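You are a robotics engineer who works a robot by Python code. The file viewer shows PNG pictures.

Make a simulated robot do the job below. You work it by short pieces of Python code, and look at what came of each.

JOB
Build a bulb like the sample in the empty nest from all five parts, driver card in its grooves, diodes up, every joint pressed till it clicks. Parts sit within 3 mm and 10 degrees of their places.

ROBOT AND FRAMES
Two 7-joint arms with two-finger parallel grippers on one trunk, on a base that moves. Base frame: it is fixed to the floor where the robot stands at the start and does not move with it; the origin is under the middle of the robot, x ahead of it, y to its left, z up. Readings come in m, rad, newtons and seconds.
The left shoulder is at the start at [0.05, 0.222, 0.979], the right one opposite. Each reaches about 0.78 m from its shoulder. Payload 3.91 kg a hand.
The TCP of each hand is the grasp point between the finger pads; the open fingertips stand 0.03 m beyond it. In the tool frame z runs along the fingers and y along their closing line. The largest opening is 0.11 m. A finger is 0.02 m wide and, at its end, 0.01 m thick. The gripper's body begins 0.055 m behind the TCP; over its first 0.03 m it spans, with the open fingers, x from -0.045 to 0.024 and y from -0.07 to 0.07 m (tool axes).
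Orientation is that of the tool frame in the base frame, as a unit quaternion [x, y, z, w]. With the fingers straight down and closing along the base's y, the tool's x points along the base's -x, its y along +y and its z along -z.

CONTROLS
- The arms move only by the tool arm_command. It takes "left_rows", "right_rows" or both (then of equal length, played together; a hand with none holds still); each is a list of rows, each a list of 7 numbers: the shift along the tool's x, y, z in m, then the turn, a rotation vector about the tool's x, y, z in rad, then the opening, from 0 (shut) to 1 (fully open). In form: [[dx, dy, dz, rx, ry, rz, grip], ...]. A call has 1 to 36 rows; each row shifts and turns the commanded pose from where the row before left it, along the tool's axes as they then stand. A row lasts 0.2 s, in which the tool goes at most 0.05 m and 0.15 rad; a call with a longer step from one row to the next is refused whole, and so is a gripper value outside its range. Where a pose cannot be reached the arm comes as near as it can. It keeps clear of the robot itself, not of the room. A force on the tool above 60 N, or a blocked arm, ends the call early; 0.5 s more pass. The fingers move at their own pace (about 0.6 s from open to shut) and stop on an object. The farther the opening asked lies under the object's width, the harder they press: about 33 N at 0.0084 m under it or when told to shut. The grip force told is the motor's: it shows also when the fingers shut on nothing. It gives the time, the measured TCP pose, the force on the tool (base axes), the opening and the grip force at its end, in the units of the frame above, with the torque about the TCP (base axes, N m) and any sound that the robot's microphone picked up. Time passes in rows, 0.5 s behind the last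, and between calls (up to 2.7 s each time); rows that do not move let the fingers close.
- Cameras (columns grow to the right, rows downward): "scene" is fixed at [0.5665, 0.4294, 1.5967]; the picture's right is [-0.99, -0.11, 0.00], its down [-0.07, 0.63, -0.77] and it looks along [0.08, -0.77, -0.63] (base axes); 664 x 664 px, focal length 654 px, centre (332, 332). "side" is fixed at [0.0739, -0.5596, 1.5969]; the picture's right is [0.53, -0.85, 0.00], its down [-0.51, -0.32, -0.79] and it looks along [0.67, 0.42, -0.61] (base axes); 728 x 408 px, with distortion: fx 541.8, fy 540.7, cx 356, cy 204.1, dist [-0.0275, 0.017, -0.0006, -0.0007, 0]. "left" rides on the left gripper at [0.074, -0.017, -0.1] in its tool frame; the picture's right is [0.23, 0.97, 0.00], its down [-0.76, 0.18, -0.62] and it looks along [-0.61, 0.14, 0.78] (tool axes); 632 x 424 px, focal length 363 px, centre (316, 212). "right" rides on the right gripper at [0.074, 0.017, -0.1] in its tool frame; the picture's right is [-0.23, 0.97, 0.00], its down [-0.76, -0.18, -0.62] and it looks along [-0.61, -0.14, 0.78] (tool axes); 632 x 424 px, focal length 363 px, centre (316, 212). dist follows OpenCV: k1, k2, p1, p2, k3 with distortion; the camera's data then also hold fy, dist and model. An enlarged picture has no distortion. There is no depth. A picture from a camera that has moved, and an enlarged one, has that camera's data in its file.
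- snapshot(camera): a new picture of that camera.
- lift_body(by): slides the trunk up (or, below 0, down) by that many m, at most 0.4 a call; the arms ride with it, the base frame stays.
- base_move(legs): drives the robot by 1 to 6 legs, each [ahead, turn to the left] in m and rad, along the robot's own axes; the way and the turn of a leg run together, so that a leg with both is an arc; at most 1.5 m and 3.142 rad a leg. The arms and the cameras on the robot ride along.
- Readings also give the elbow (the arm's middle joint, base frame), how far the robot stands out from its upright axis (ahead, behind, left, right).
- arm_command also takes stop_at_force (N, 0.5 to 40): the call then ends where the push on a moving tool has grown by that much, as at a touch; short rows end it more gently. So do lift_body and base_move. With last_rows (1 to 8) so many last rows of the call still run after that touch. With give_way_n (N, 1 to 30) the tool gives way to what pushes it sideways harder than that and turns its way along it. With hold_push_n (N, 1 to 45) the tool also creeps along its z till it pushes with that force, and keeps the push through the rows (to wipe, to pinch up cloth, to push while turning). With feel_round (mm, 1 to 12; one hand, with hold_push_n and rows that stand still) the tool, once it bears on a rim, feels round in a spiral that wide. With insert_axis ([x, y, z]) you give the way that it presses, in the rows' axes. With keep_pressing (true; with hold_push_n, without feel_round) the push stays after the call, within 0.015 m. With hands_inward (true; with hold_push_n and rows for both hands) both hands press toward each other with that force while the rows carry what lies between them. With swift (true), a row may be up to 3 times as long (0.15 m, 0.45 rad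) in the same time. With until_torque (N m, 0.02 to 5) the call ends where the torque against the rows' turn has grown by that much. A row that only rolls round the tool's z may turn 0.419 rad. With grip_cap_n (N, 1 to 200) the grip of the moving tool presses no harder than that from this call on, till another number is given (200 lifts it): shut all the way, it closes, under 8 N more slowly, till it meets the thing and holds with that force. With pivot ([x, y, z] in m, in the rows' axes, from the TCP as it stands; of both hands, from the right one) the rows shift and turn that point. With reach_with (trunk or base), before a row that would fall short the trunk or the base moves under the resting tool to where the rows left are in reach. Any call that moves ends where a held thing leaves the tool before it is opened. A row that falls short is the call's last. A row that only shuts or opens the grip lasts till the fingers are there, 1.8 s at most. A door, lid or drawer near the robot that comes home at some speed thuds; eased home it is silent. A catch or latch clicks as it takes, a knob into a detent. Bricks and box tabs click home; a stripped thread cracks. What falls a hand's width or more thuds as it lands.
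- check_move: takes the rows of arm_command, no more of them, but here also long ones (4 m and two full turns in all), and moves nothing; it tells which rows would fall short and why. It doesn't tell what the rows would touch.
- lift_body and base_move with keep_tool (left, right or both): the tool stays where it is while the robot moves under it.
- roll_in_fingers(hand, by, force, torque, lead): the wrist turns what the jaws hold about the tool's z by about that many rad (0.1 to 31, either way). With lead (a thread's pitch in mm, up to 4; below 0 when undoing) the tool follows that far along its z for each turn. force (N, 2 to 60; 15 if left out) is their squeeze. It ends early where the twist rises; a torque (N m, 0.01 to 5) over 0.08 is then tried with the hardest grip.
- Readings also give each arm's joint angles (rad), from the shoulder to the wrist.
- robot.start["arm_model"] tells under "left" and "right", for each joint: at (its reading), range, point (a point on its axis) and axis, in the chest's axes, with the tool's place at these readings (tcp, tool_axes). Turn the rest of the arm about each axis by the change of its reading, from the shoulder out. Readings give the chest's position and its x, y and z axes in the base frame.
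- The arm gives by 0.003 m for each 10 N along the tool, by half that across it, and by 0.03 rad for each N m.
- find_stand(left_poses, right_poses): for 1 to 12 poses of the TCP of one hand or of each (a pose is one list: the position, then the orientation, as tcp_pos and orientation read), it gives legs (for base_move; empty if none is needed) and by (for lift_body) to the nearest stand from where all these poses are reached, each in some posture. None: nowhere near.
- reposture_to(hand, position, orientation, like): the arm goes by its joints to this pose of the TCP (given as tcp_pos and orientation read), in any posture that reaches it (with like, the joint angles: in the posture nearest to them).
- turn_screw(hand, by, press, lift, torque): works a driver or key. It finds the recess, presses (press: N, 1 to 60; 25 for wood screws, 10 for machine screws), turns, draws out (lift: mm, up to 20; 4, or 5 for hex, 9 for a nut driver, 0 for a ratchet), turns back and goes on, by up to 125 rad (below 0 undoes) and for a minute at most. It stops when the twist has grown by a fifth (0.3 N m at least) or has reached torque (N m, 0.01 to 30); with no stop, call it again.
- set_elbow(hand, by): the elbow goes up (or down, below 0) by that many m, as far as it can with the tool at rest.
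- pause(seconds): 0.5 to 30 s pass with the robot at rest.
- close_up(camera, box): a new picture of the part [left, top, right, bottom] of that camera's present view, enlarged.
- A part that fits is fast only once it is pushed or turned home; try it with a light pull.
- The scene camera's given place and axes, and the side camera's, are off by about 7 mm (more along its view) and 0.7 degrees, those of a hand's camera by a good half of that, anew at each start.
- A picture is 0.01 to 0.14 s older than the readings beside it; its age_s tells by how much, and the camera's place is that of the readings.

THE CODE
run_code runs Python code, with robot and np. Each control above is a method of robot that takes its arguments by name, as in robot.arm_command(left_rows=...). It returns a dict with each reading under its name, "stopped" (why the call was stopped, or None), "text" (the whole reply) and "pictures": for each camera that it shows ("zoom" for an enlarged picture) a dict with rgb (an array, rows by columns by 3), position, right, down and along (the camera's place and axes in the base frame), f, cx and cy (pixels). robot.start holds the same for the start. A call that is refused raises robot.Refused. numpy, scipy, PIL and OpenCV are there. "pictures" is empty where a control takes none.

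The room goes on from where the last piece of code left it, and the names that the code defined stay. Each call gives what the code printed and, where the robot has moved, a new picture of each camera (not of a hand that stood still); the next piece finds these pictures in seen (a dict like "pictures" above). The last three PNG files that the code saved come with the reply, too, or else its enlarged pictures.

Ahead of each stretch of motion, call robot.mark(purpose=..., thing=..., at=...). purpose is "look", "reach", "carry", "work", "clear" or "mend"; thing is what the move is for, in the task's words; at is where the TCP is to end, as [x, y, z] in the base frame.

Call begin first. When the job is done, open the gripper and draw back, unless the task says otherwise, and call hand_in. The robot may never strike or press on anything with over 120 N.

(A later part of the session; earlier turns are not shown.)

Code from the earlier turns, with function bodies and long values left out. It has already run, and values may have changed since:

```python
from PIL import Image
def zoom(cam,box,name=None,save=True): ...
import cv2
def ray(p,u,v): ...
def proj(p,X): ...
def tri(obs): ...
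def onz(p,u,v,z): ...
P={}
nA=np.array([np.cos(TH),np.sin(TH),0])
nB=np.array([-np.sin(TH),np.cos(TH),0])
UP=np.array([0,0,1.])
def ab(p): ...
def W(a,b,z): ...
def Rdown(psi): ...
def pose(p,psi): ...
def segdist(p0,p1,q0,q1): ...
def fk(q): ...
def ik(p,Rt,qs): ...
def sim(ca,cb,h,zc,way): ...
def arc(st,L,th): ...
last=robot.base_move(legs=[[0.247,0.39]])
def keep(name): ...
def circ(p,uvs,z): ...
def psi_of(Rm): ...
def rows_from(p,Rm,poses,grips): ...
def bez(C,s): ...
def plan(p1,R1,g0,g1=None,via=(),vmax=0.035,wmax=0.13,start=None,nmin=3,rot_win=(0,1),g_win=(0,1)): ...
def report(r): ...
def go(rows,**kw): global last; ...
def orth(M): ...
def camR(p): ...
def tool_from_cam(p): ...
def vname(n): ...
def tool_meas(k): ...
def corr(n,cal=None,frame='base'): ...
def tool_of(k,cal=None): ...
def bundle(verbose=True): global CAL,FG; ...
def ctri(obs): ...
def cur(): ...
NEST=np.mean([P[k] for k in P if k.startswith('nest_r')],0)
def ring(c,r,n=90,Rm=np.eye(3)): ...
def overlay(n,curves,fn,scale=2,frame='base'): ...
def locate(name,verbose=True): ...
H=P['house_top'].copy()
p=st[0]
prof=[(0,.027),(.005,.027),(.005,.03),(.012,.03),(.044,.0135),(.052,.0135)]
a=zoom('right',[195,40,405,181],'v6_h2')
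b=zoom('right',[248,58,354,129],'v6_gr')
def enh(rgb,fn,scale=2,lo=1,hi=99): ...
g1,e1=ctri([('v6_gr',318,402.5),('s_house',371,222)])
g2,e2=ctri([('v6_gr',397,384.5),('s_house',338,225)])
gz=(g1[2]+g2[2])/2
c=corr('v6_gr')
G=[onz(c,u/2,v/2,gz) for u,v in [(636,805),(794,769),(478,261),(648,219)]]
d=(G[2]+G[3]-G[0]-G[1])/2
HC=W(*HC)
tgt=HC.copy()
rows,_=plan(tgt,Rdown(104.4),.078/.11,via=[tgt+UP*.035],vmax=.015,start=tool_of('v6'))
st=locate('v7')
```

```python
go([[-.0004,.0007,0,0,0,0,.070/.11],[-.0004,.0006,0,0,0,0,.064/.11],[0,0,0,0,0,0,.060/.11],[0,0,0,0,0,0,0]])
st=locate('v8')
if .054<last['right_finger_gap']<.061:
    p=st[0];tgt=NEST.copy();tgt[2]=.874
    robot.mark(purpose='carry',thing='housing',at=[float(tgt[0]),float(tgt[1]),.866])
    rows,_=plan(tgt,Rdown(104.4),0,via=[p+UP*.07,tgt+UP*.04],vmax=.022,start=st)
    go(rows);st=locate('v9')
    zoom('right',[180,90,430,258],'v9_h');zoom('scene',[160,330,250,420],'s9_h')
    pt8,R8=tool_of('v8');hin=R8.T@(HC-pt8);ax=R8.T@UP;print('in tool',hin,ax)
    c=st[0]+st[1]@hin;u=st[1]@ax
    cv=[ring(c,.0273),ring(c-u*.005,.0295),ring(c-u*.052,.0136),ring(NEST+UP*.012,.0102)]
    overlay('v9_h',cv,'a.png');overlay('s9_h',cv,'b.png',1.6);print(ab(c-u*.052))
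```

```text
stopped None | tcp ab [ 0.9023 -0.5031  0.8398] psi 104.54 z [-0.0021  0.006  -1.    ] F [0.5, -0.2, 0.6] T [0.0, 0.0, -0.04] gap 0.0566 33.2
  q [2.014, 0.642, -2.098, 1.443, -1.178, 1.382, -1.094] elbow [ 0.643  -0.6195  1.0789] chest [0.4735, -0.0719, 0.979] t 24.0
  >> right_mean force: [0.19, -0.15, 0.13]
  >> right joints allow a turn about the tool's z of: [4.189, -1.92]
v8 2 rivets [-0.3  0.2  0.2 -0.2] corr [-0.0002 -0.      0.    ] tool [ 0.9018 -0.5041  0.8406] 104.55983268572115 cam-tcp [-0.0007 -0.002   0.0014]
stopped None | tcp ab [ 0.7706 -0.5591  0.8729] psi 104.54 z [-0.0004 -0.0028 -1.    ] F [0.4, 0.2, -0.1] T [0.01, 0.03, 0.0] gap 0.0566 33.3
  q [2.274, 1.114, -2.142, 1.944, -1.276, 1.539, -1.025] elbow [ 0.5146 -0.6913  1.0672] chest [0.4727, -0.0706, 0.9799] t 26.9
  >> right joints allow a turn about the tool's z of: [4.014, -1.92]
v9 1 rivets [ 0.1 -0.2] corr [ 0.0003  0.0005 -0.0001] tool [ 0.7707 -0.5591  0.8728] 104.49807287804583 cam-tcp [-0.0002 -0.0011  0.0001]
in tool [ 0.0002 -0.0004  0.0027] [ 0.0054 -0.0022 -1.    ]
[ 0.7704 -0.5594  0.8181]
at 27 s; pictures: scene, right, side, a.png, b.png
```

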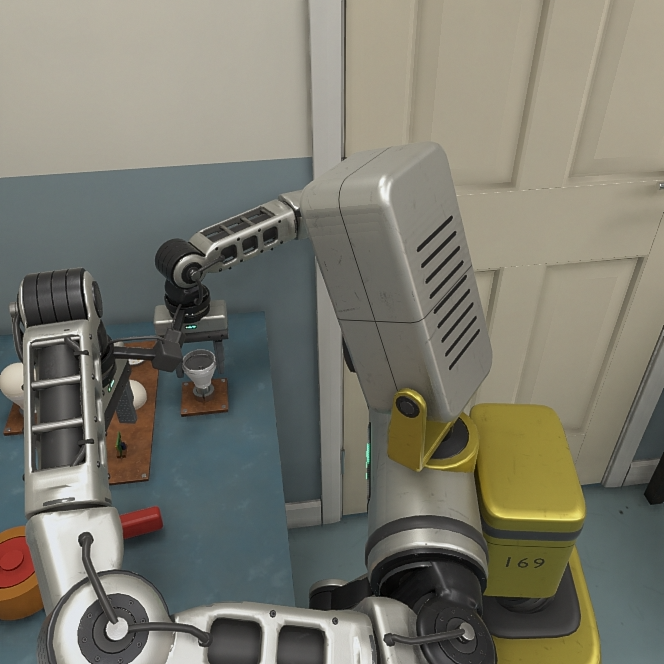

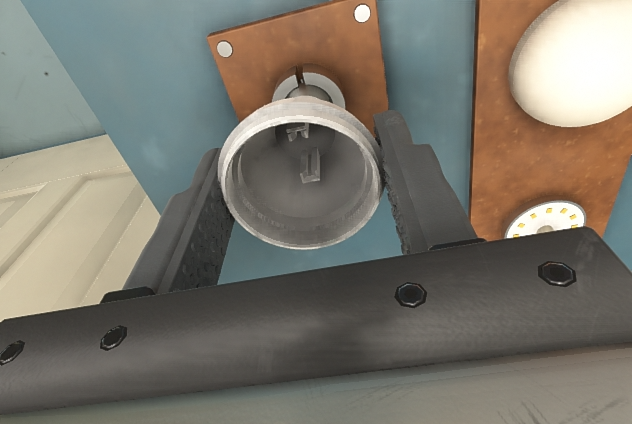

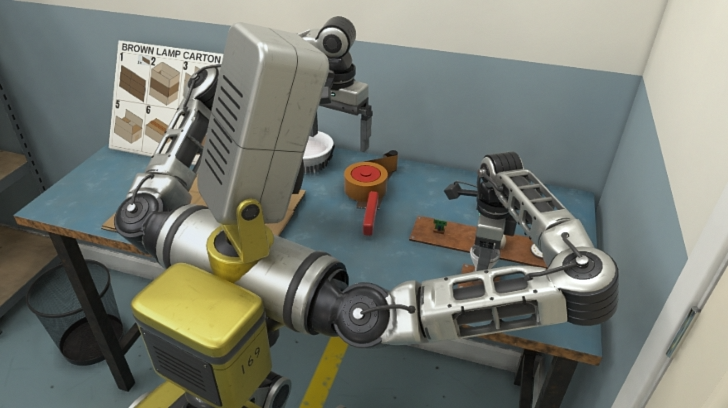

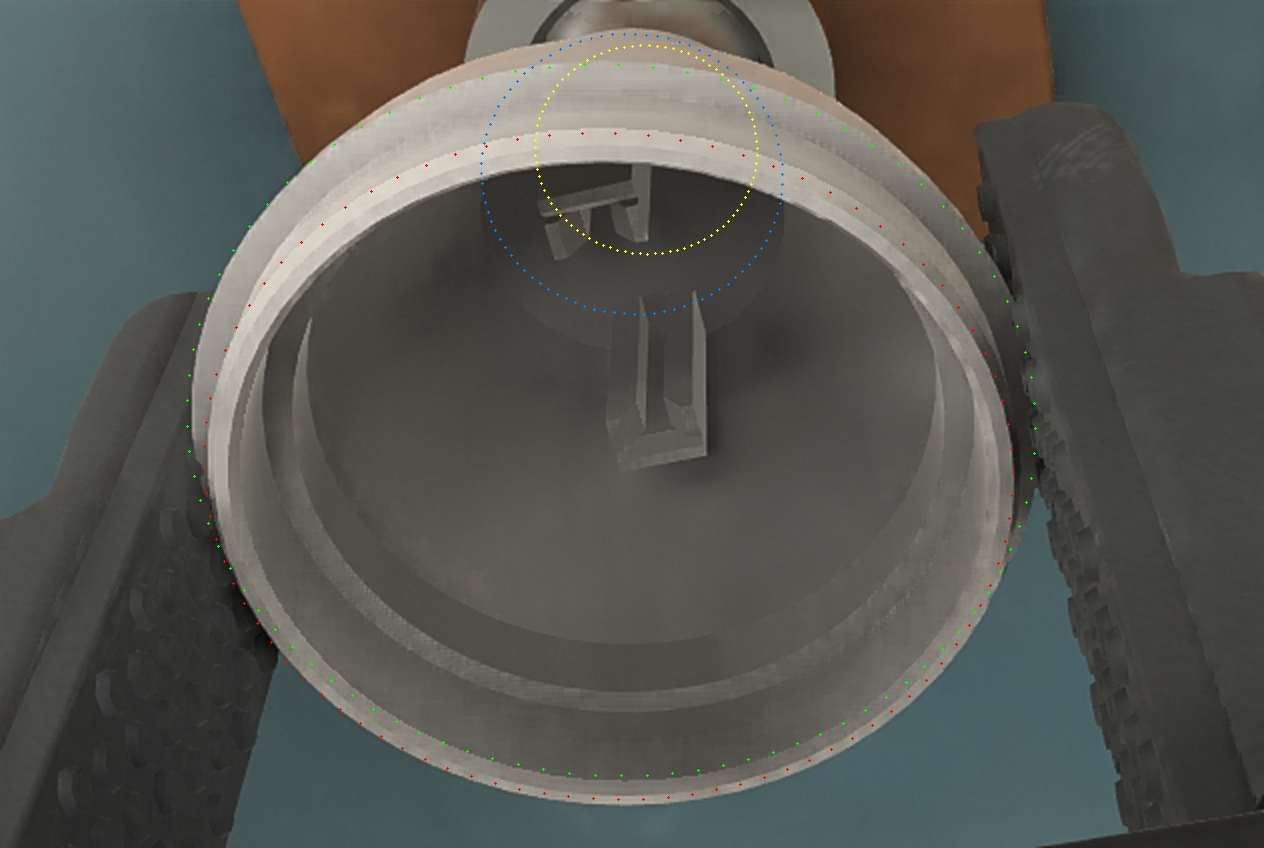

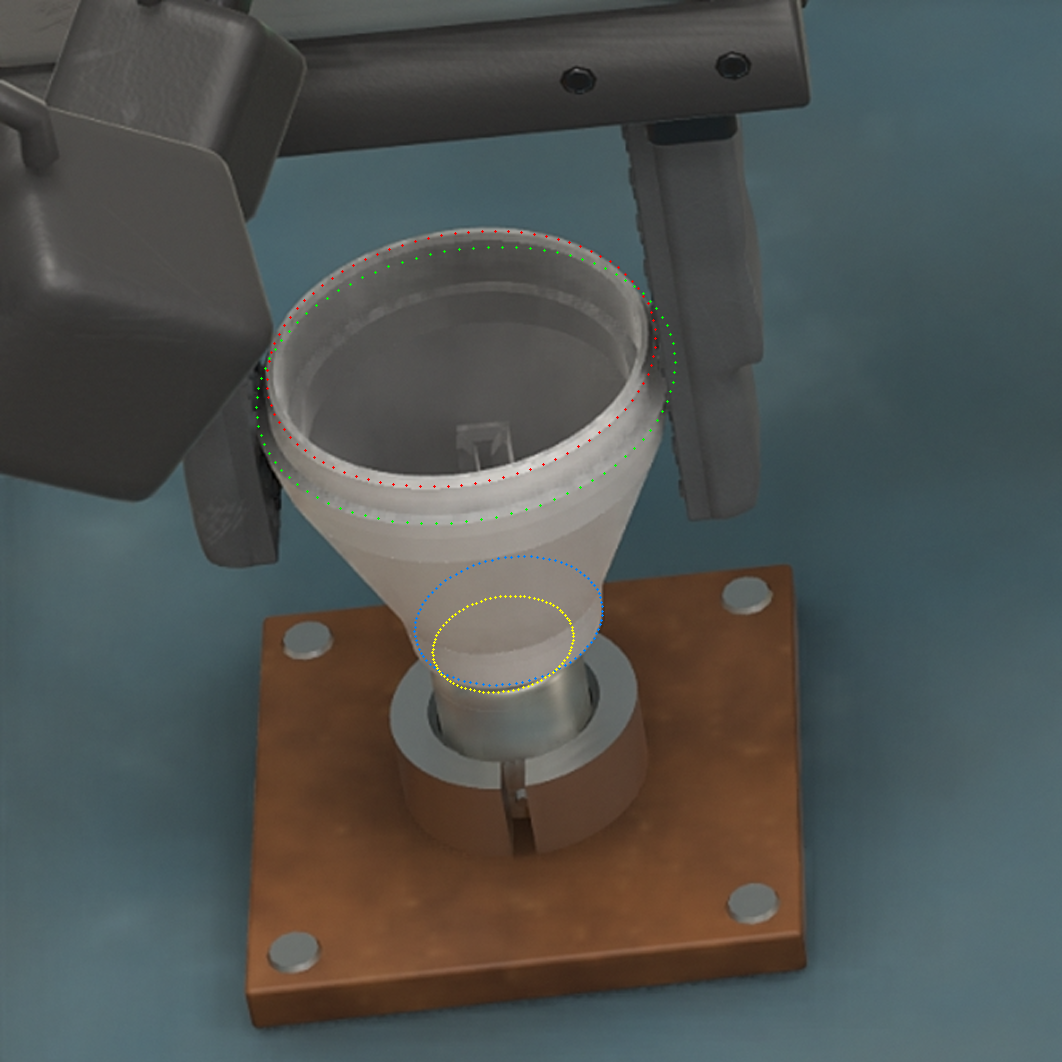

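```python
st=tool_of('v9');p=st[0]+nA*.0011+nB*.0003
t2=p.copy();t2[2]=.859
rows,_=plan(t2,st[1],0,via=[p,p-UP*.002],vmax=.0025,start=st)
go(rows,stop_at_force=8);st=locate('v10')
zoom('scene',[160,330,250,420],'s10_h')
# sample
sr=[ctri(o)[0] for o in ([('s_sample',64,580),('d_sample',219,232)],)]
print(ab(sr[0]),ab(onz(corr('s_sample'),384,546,sr[0][2])),ab(onz(corr('d_sample'),394,263,sr[0][2])))
SC=(onz(corr('s_sample'),384,546,.7888)+onz(corr('d_sample'),394,263,.7888))/2;SC[2]=0
N0=NEST*[1,1,0]
def bulb(c,zb=.806): return [ring(c+UP*.802,.018),ring(c+UP*zb,.0137),ring(c+UP*(zb+.047),.0295),ring(c+UP*(zb+.052),.0273)]
overlay('s_sample',bulb(SC),'a.png',1.5);overlay('s10_h',bulb(N0),'b.png',1.5)
```

```text
stopped stopped in row 11 (right hand): the force on the tool changed by as much as was asked; the commanded pose now lies on the row's line, as far along as the tool got | tcp ab [ 0.7735 -0.5579  0.8617] psi 104.54 z [-0.0019 -0.004  -1.    ] F [0.7, -1.4, 0.5] T [-0.05, 0.04, -0.01] gap 0.0566 33.4
  q [2.248, 1.112, -2.143, 1.948, -1.293, 1.52, -1.019] elbow [ 0.5189 -0.6931  1.0609] chest [0.4726, -0.0705, 0.9799] t 29.8
  >> right joints allow a turn about the tool's z of: [4.014, -1.92]
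  >> heard: snap
  >> stopped in row 11 (right hand): the force on the tool changed by as much as was asked; the commanded pose now lies on the row's line, as far along as the tool got
v10 2 rivets [ 0.2 -0.5 -0.3  0.9] corr [-0.0002 -0.0002  0.0006] tool [ 0.7723 -0.5584  0.8631] 104.47016329749245 cam-tcp [-0.0019 -0.0005  0.0017]
[ 1.0942 -0.5248  0.7891] [ 1.0288 -0.5253  0.7891] [ 1.094  -0.591   0.7891]
at 30 s; pictures: scene, right, side, a.png, b.png
```

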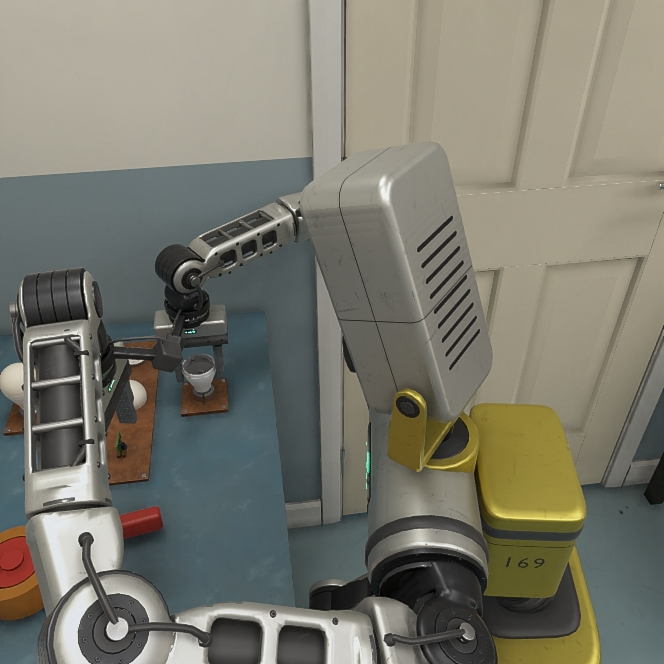

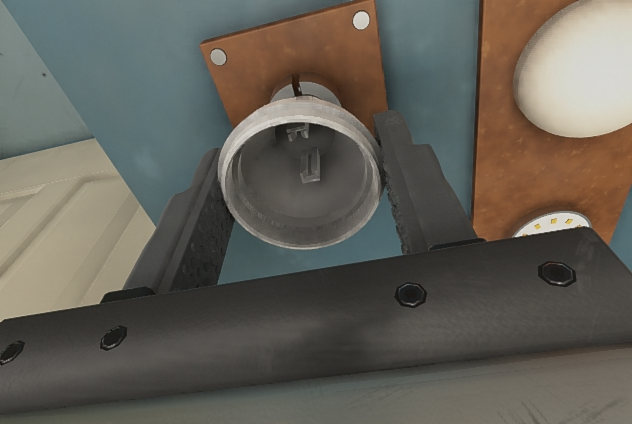

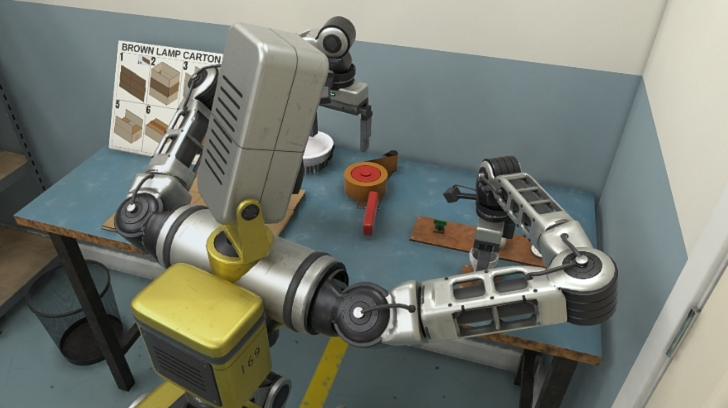

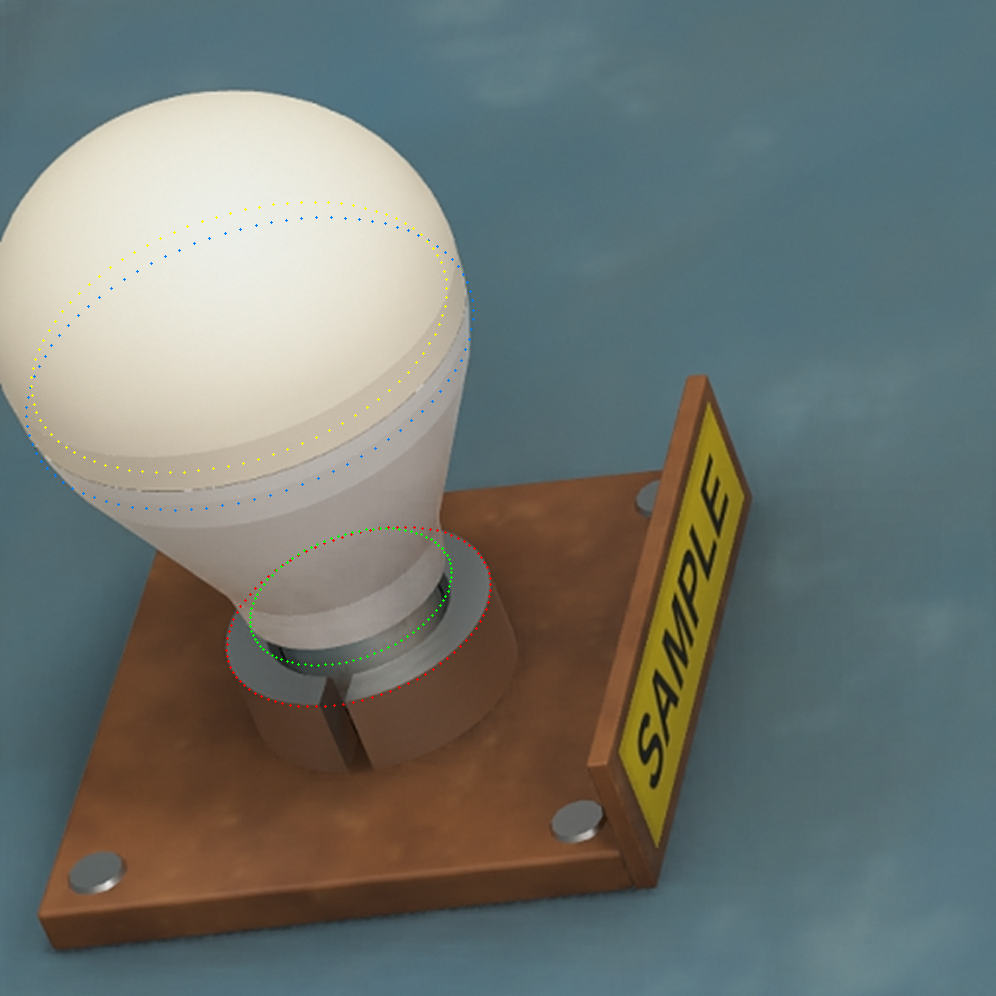

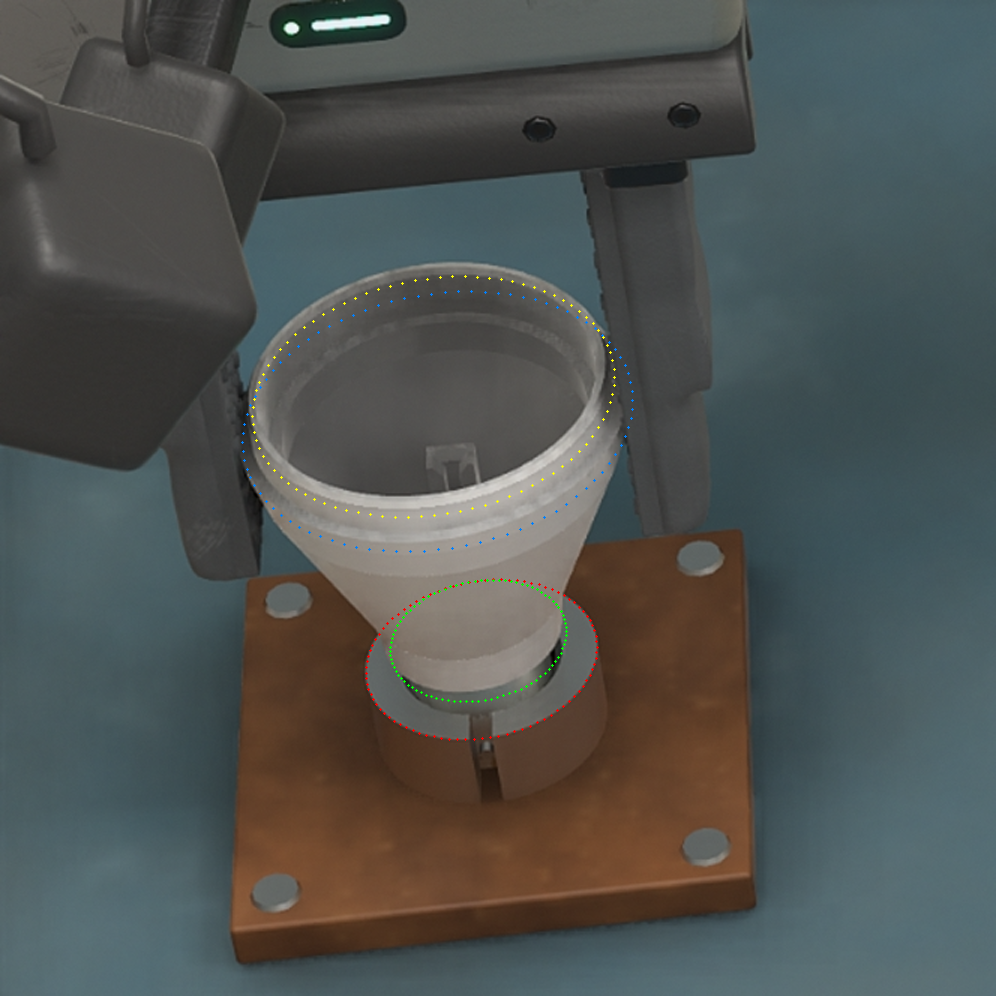

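```python
robot.mark(purpose='work',thing='housing on cap',at=list(map(float,st[0])))
a=zoom('scene',[185,375,225,415])['rgb']
go([[0,0,-.0015,0,0,0,0]]*2);st=locate('v11')
b=zoom('scene',[185,375,225,415])['rgb']
Image.fromarray(np.hstack([a,b])).save('a.png')
```

```text
stopped None | tcp ab [ 0.7723 -0.5586  0.8645] psi 104.54 z [-0.0019 -0.004  -1.    ] F [-0.4, -0.8, -0.4] T [-0.03, 0.02, 0.0] gap 0.0566 33.2
  q [2.25, 1.112, -2.138, 1.944, -1.288, 1.525, -1.021] elbow [ 0.5163 -0.6927  1.0631] chest [0.4726, -0.0705, 0.9799] t 30.4
  >> right joints allow a turn about the tool's z of: [4.014, -1.92]
v11 2 rivets [ 0.6 -0.6 -0.3  0.6] corr [0.0008 0.0003 0.0004] tool [ 0.7724 -0.5585  0.8652] 104.51085984390858 cam-tcp [-0.0014 -0.0003  0.0005]
at 30 s; pictures: scene, side, a.png
```

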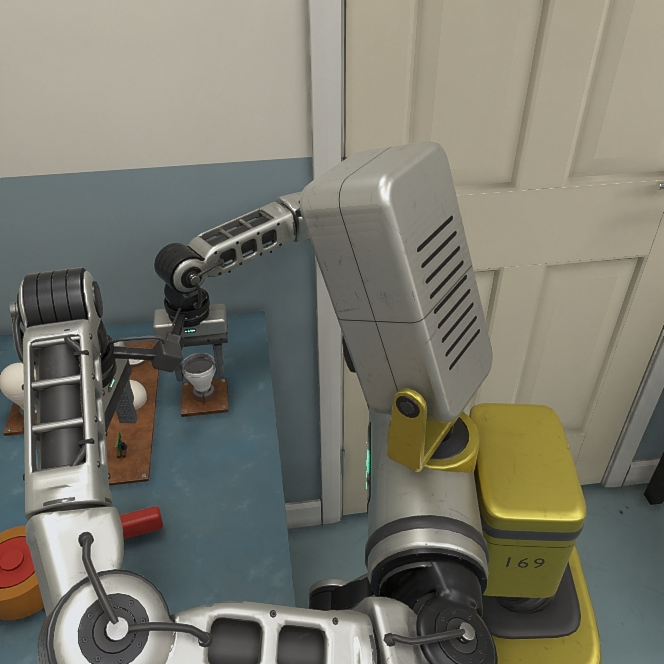

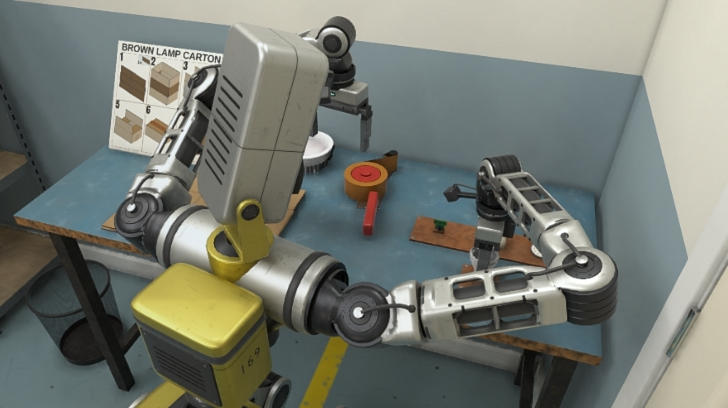

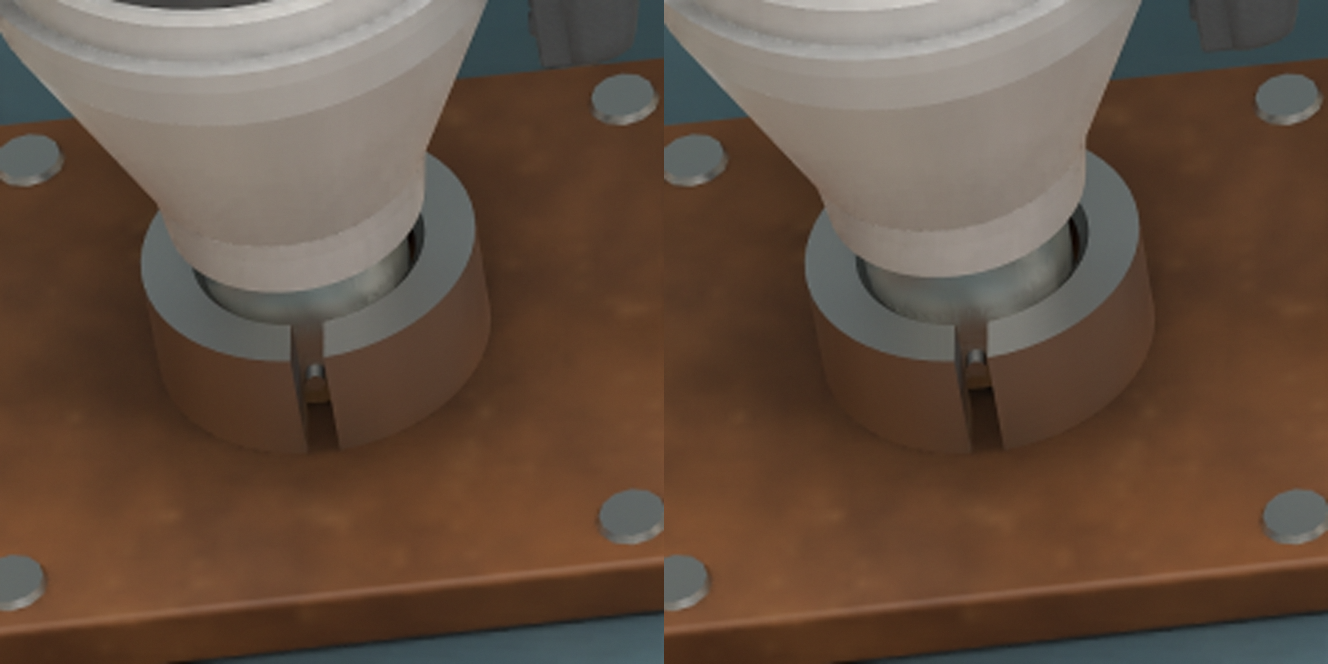

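```python
st=tool_of('v11');t2=st[0]-nA*.0004-nB*.0004;t2[2]=.8605
rows,_=plan(t2,st[1],0,vmax=.002,start=st)
go(rows,stop_at_force=6)
robot.mark(purpose='clear',thing='housing',at=list(map(float,t2+UP*.04)))
go([[0,0,0,0,0,0,.076/.11]]);st=locate('v12');p=st[0]
CARD=(P['card_tl']+P['card_tr'])/2;print('card',ab(CARD))
tgt=CARD.copy();tgt[2]=.872
rows,poses=plan(tgt,Rdown(104.4),.076/.11,.024/.11,via=[p+UP*.06,p+UP*.10,tgt+UP*.05],vmax=.025,start=st,g_win=(.55,1))
for (q,_),r_ in zip(poses,rows): print(ab(q)-ab(p),round(r_[6]*.11,3))
ok=all((ab(q)[0]-ab(p)[0]<.005) or (ab(q)[0]-ab(p)[0]>.08) or q[2]>.90 for q,_ in poses)
if ok:
    robot.mark(purpose='reach',thing='driver card',at=[float(CARD[0]),float(CARD[1]),.84])
    go(rows);locate('v13')
    Image.fromarray(zoom('right',[220,55,400,176],'v13_card')['rgb']).resize((1264,848),Image.BICUBIC).save('a.png')
    zoom('scene',[160,330,250,420],'s13_h');overlay('s13_h',bulb(N0,.8085),'b.png',1.5)
    Image.fromarray(zoom('scene',[95,415,145,465],'s13_card')['rgb']).save('c.png')
```

```text
stopped None | tcp ab [ 0.7723 -0.5575  0.8634] psi 104.54 z [-0.0007 -0.0056 -1.    ] F [-0.6, -1.7, 4.5] T [-0.04, 0.04, -0.01] gap 0.0566 32.8
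  q [2.244, 1.114, -2.14, 1.948, -1.295, 1.518, -1.019] elbow [ 0.5181 -0.6919  1.0622] chest [0.4724, -0.0705, 0.98] t 31.4
  >> right joints allow a turn about the tool's z of: [4.014, -1.92]
stopped None | tcp ab [ 0.7723 -0.5575  0.8637] psi 104.54 z [-0.0019 -0.004  -1.    ] F [0.4, 0.7, -0.4] T [0.03, 0.0, -0.04] gap 0.0756 0.0
  q [2.244, 1.115, -2.138, 1.948, -1.293, 1.52, -1.019] elbow [ 0.5181 -0.6919  1.0622] chest [0.4726, -0.0705, 0.9799] t 32.4
  >> right_mean force: [0.25, -0.15, 0.23]
  >> right joints allow a turn about the tool's z of: [4.014, -1.92]
v12 2 rivets [-0.1 -0.3  0.2  0.4] corr [ 0.0001 -0.0005  0.    ] tool [ 0.7722 -0.5585  0.8634] 104.51291415819806 cam-tcp [-0.0004 -0.0009 -0.0007]
card [ 0.9016 -0.4486  0.8201]
[0.     0.     0.0069] 0.076
[0.0002 0.0002 0.0165] 0.076
[0.0009 0.0008 0.0278] 0.076
[0.003  0.0026 0.0396] 0.076
[0.0073 0.0062 0.0506] 0.076
[0.0148 0.0126 0.0596] 0.076
[0.0259 0.022  0.0655] 0.076
[0.0404 0.0344 0.0677] 0.076
[0.0576 0.0489 0.066 ] 0.072
[0.0759 0.0644 0.0607] 0.063
[0.0933 0.0793 0.0526] 0.054
[0.1081 0.0919 0.0428] 0.046
[0.1191 0.1012 0.0323] 0.039
[0.1258 0.1069 0.0225] 0.032
[0.1288 0.1094 0.0144] 0.027
[0.1294 0.1099 0.0086] 0.024
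stopped None | tcp ab [ 0.9016 -0.4495  0.8705] psi 104.38 z [-0.0044 -0.0009 -1.    ] F [1.6, 0.0, 0.3] T [-0.02, -0.01, 0.02] gap 0.0241 0.1
  q [2.049, 0.545, -2.037, 1.461, -1.141, 1.435, -0.972] elbow [ 0.6556 -0.5978  1.0923] chest [0.4726, -0.0706, 0.9802] t 36.0
  >> right joints allow a turn about the tool's z of: [4.189, -2.094]
v13 1 rivets [0.2 0.3] corr [ 0.0002 -0.0005  0.0001] tool [ 0.9011 -0.4506  0.8704] 104.43361192952086 cam-tcp [-0.0014 -0.0009 -0.0004]
at 36 s; pictures: scene, right, side, a.png, b.png, c.png
```

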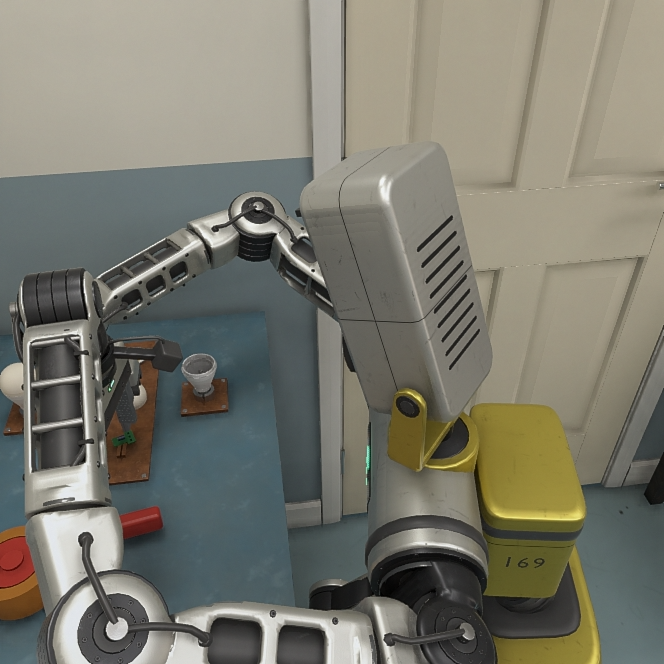

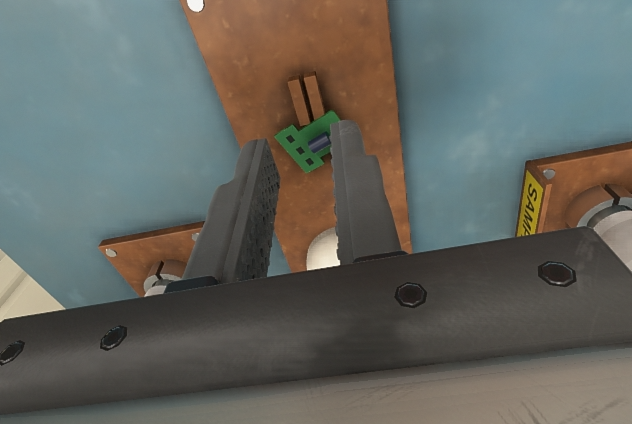

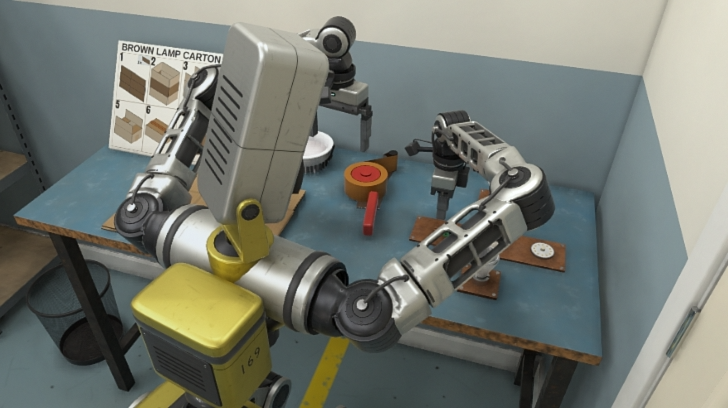

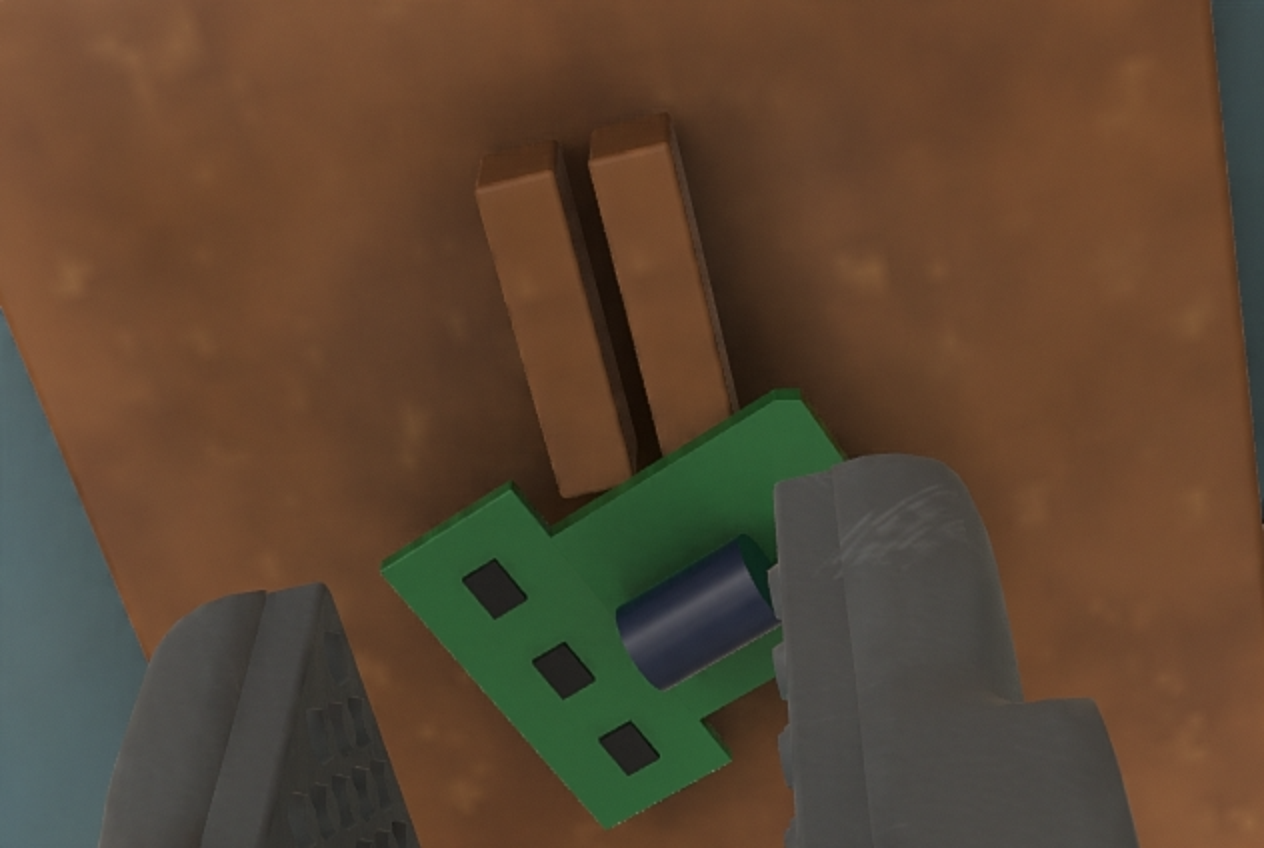

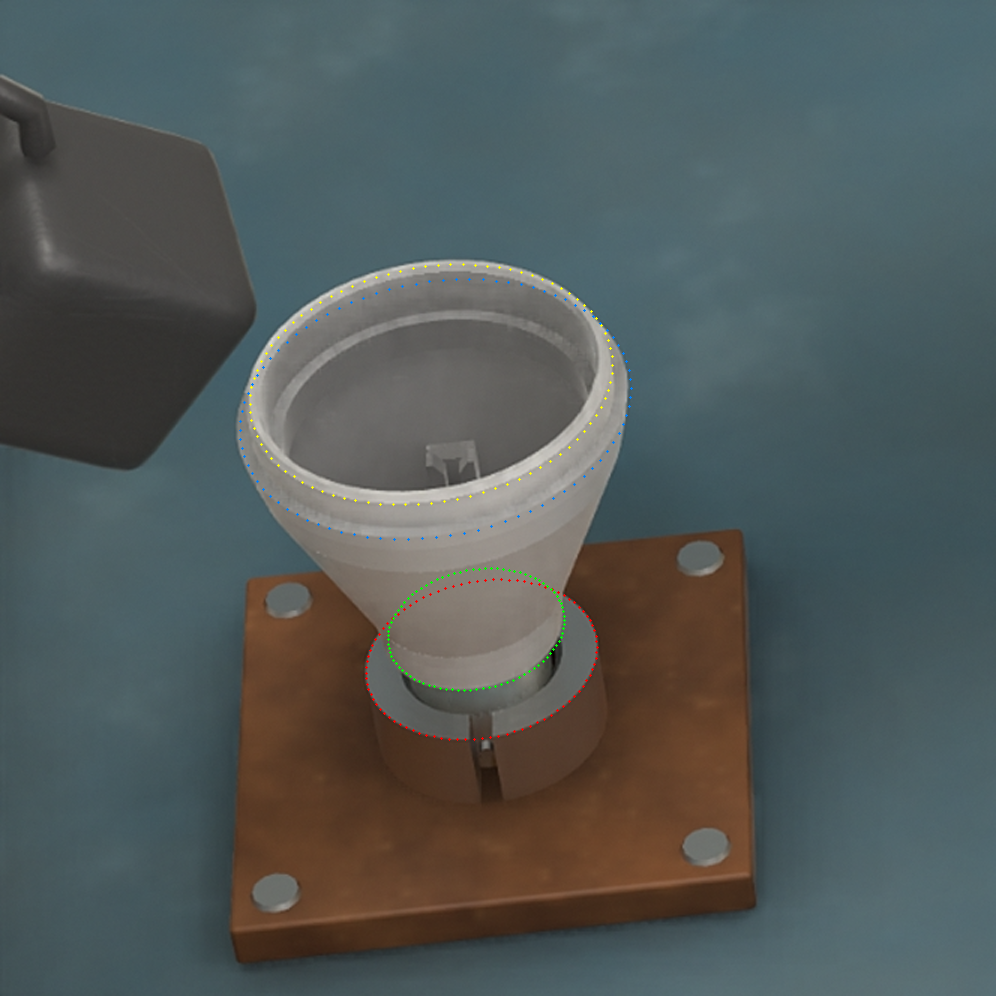

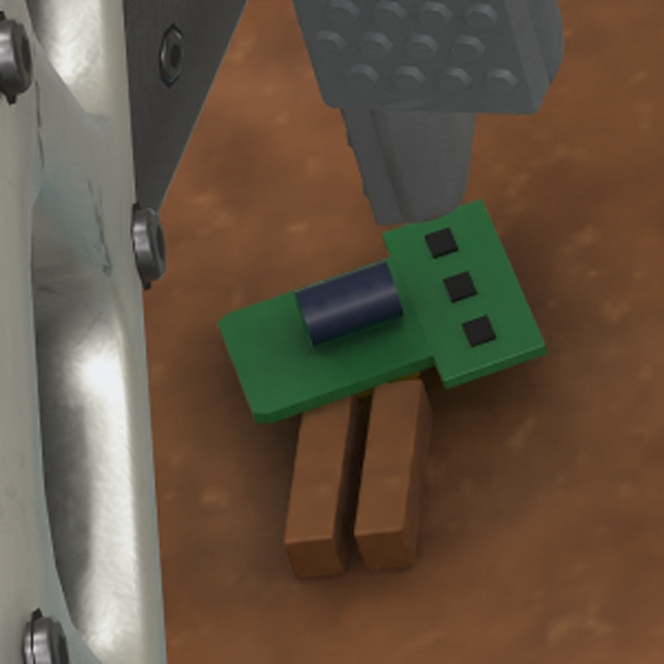

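```python
a=zoom('right',[262,103,368,174],'v13_c2')
Image.fromarray(a['rgb']).resize((1264,848),Image.BICUBIC).save('a.png')
b=zoom('side',[370,105,570,240],'d13_g')
Image.fromarray(b['rgb']).resize((1456,818),Image.BICUBIC).save('b.png')
Lp=robot.snapshot(camera='left')['pictures']['left']
Image.fromarray(Lp['rgb']).resize((1264,848),Image.BICUBIC).save('c.png')
CC={'topL':[('v13_card',382/2,572/2),('s13_card',545,348)],'topR':[('v13_card',608/2,829/2),('s13_card',482,201)],'shL':[('v13_card',511/2,489/2),('s13_card',444,381)],'shR':[('v13_card',731/2,761/2),('s13_card',384,234)],'inL':[('v13_card',551/2,538/2),('s13_card',433,356)],'botL':[('v13_card',799/2,401/2),('s13_card',255,412)]}
for k,o in CC.items():
    X,e=ctri(o);print(k,ab(X),e)
for o in ([('v13_card',477/2,190/2),('s13_card',407,535)],[('v13_card',551/2,173/2),('s13_card',356,538)],[('v13_card',590/2,164/2),('s13_card',336,540)],[('v13_card',667/2,145/2),('s13_card',285,544)],[('v13_card',560/2,498/2),('s13_card',421,380)]):
    X,e=ctri(o);print('holder',ab(X),e)
```

```text
topL [ 0.88   -0.4629  0.7938] [0.0003, 0.0003]
topR [ 0.8906 -0.4906  0.7916] [0.0001, 0.0001]
shL [ 0.8915 -0.4583  0.7948] [0.0001, 0.0001]
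shR [ 0.9019 -0.4862  0.7922] [0.0001, 0.0001]
inL [ 0.8933 -0.4629  0.7944] [0.0002, 0.0002]
botL [ 0.9136 -0.4563  0.7951] [0.0001, 0.0001]
holder [ 0.8946 -0.4377  0.791 ] [0.0002, 0.0002]
holder [ 0.9002 -0.4374  0.792 ] [0.0003, 0.0003]
holder [ 0.9028 -0.4376  0.7916] [0.0002, 0.0002]
holder [ 0.9084 -0.4373  0.7924] [0.0003, 0.0003]
holder [ 0.8947 -0.4604  0.7932] [0.0002, 0.0002]
at 36 s; pictures: a.png, b.png, c.png
```

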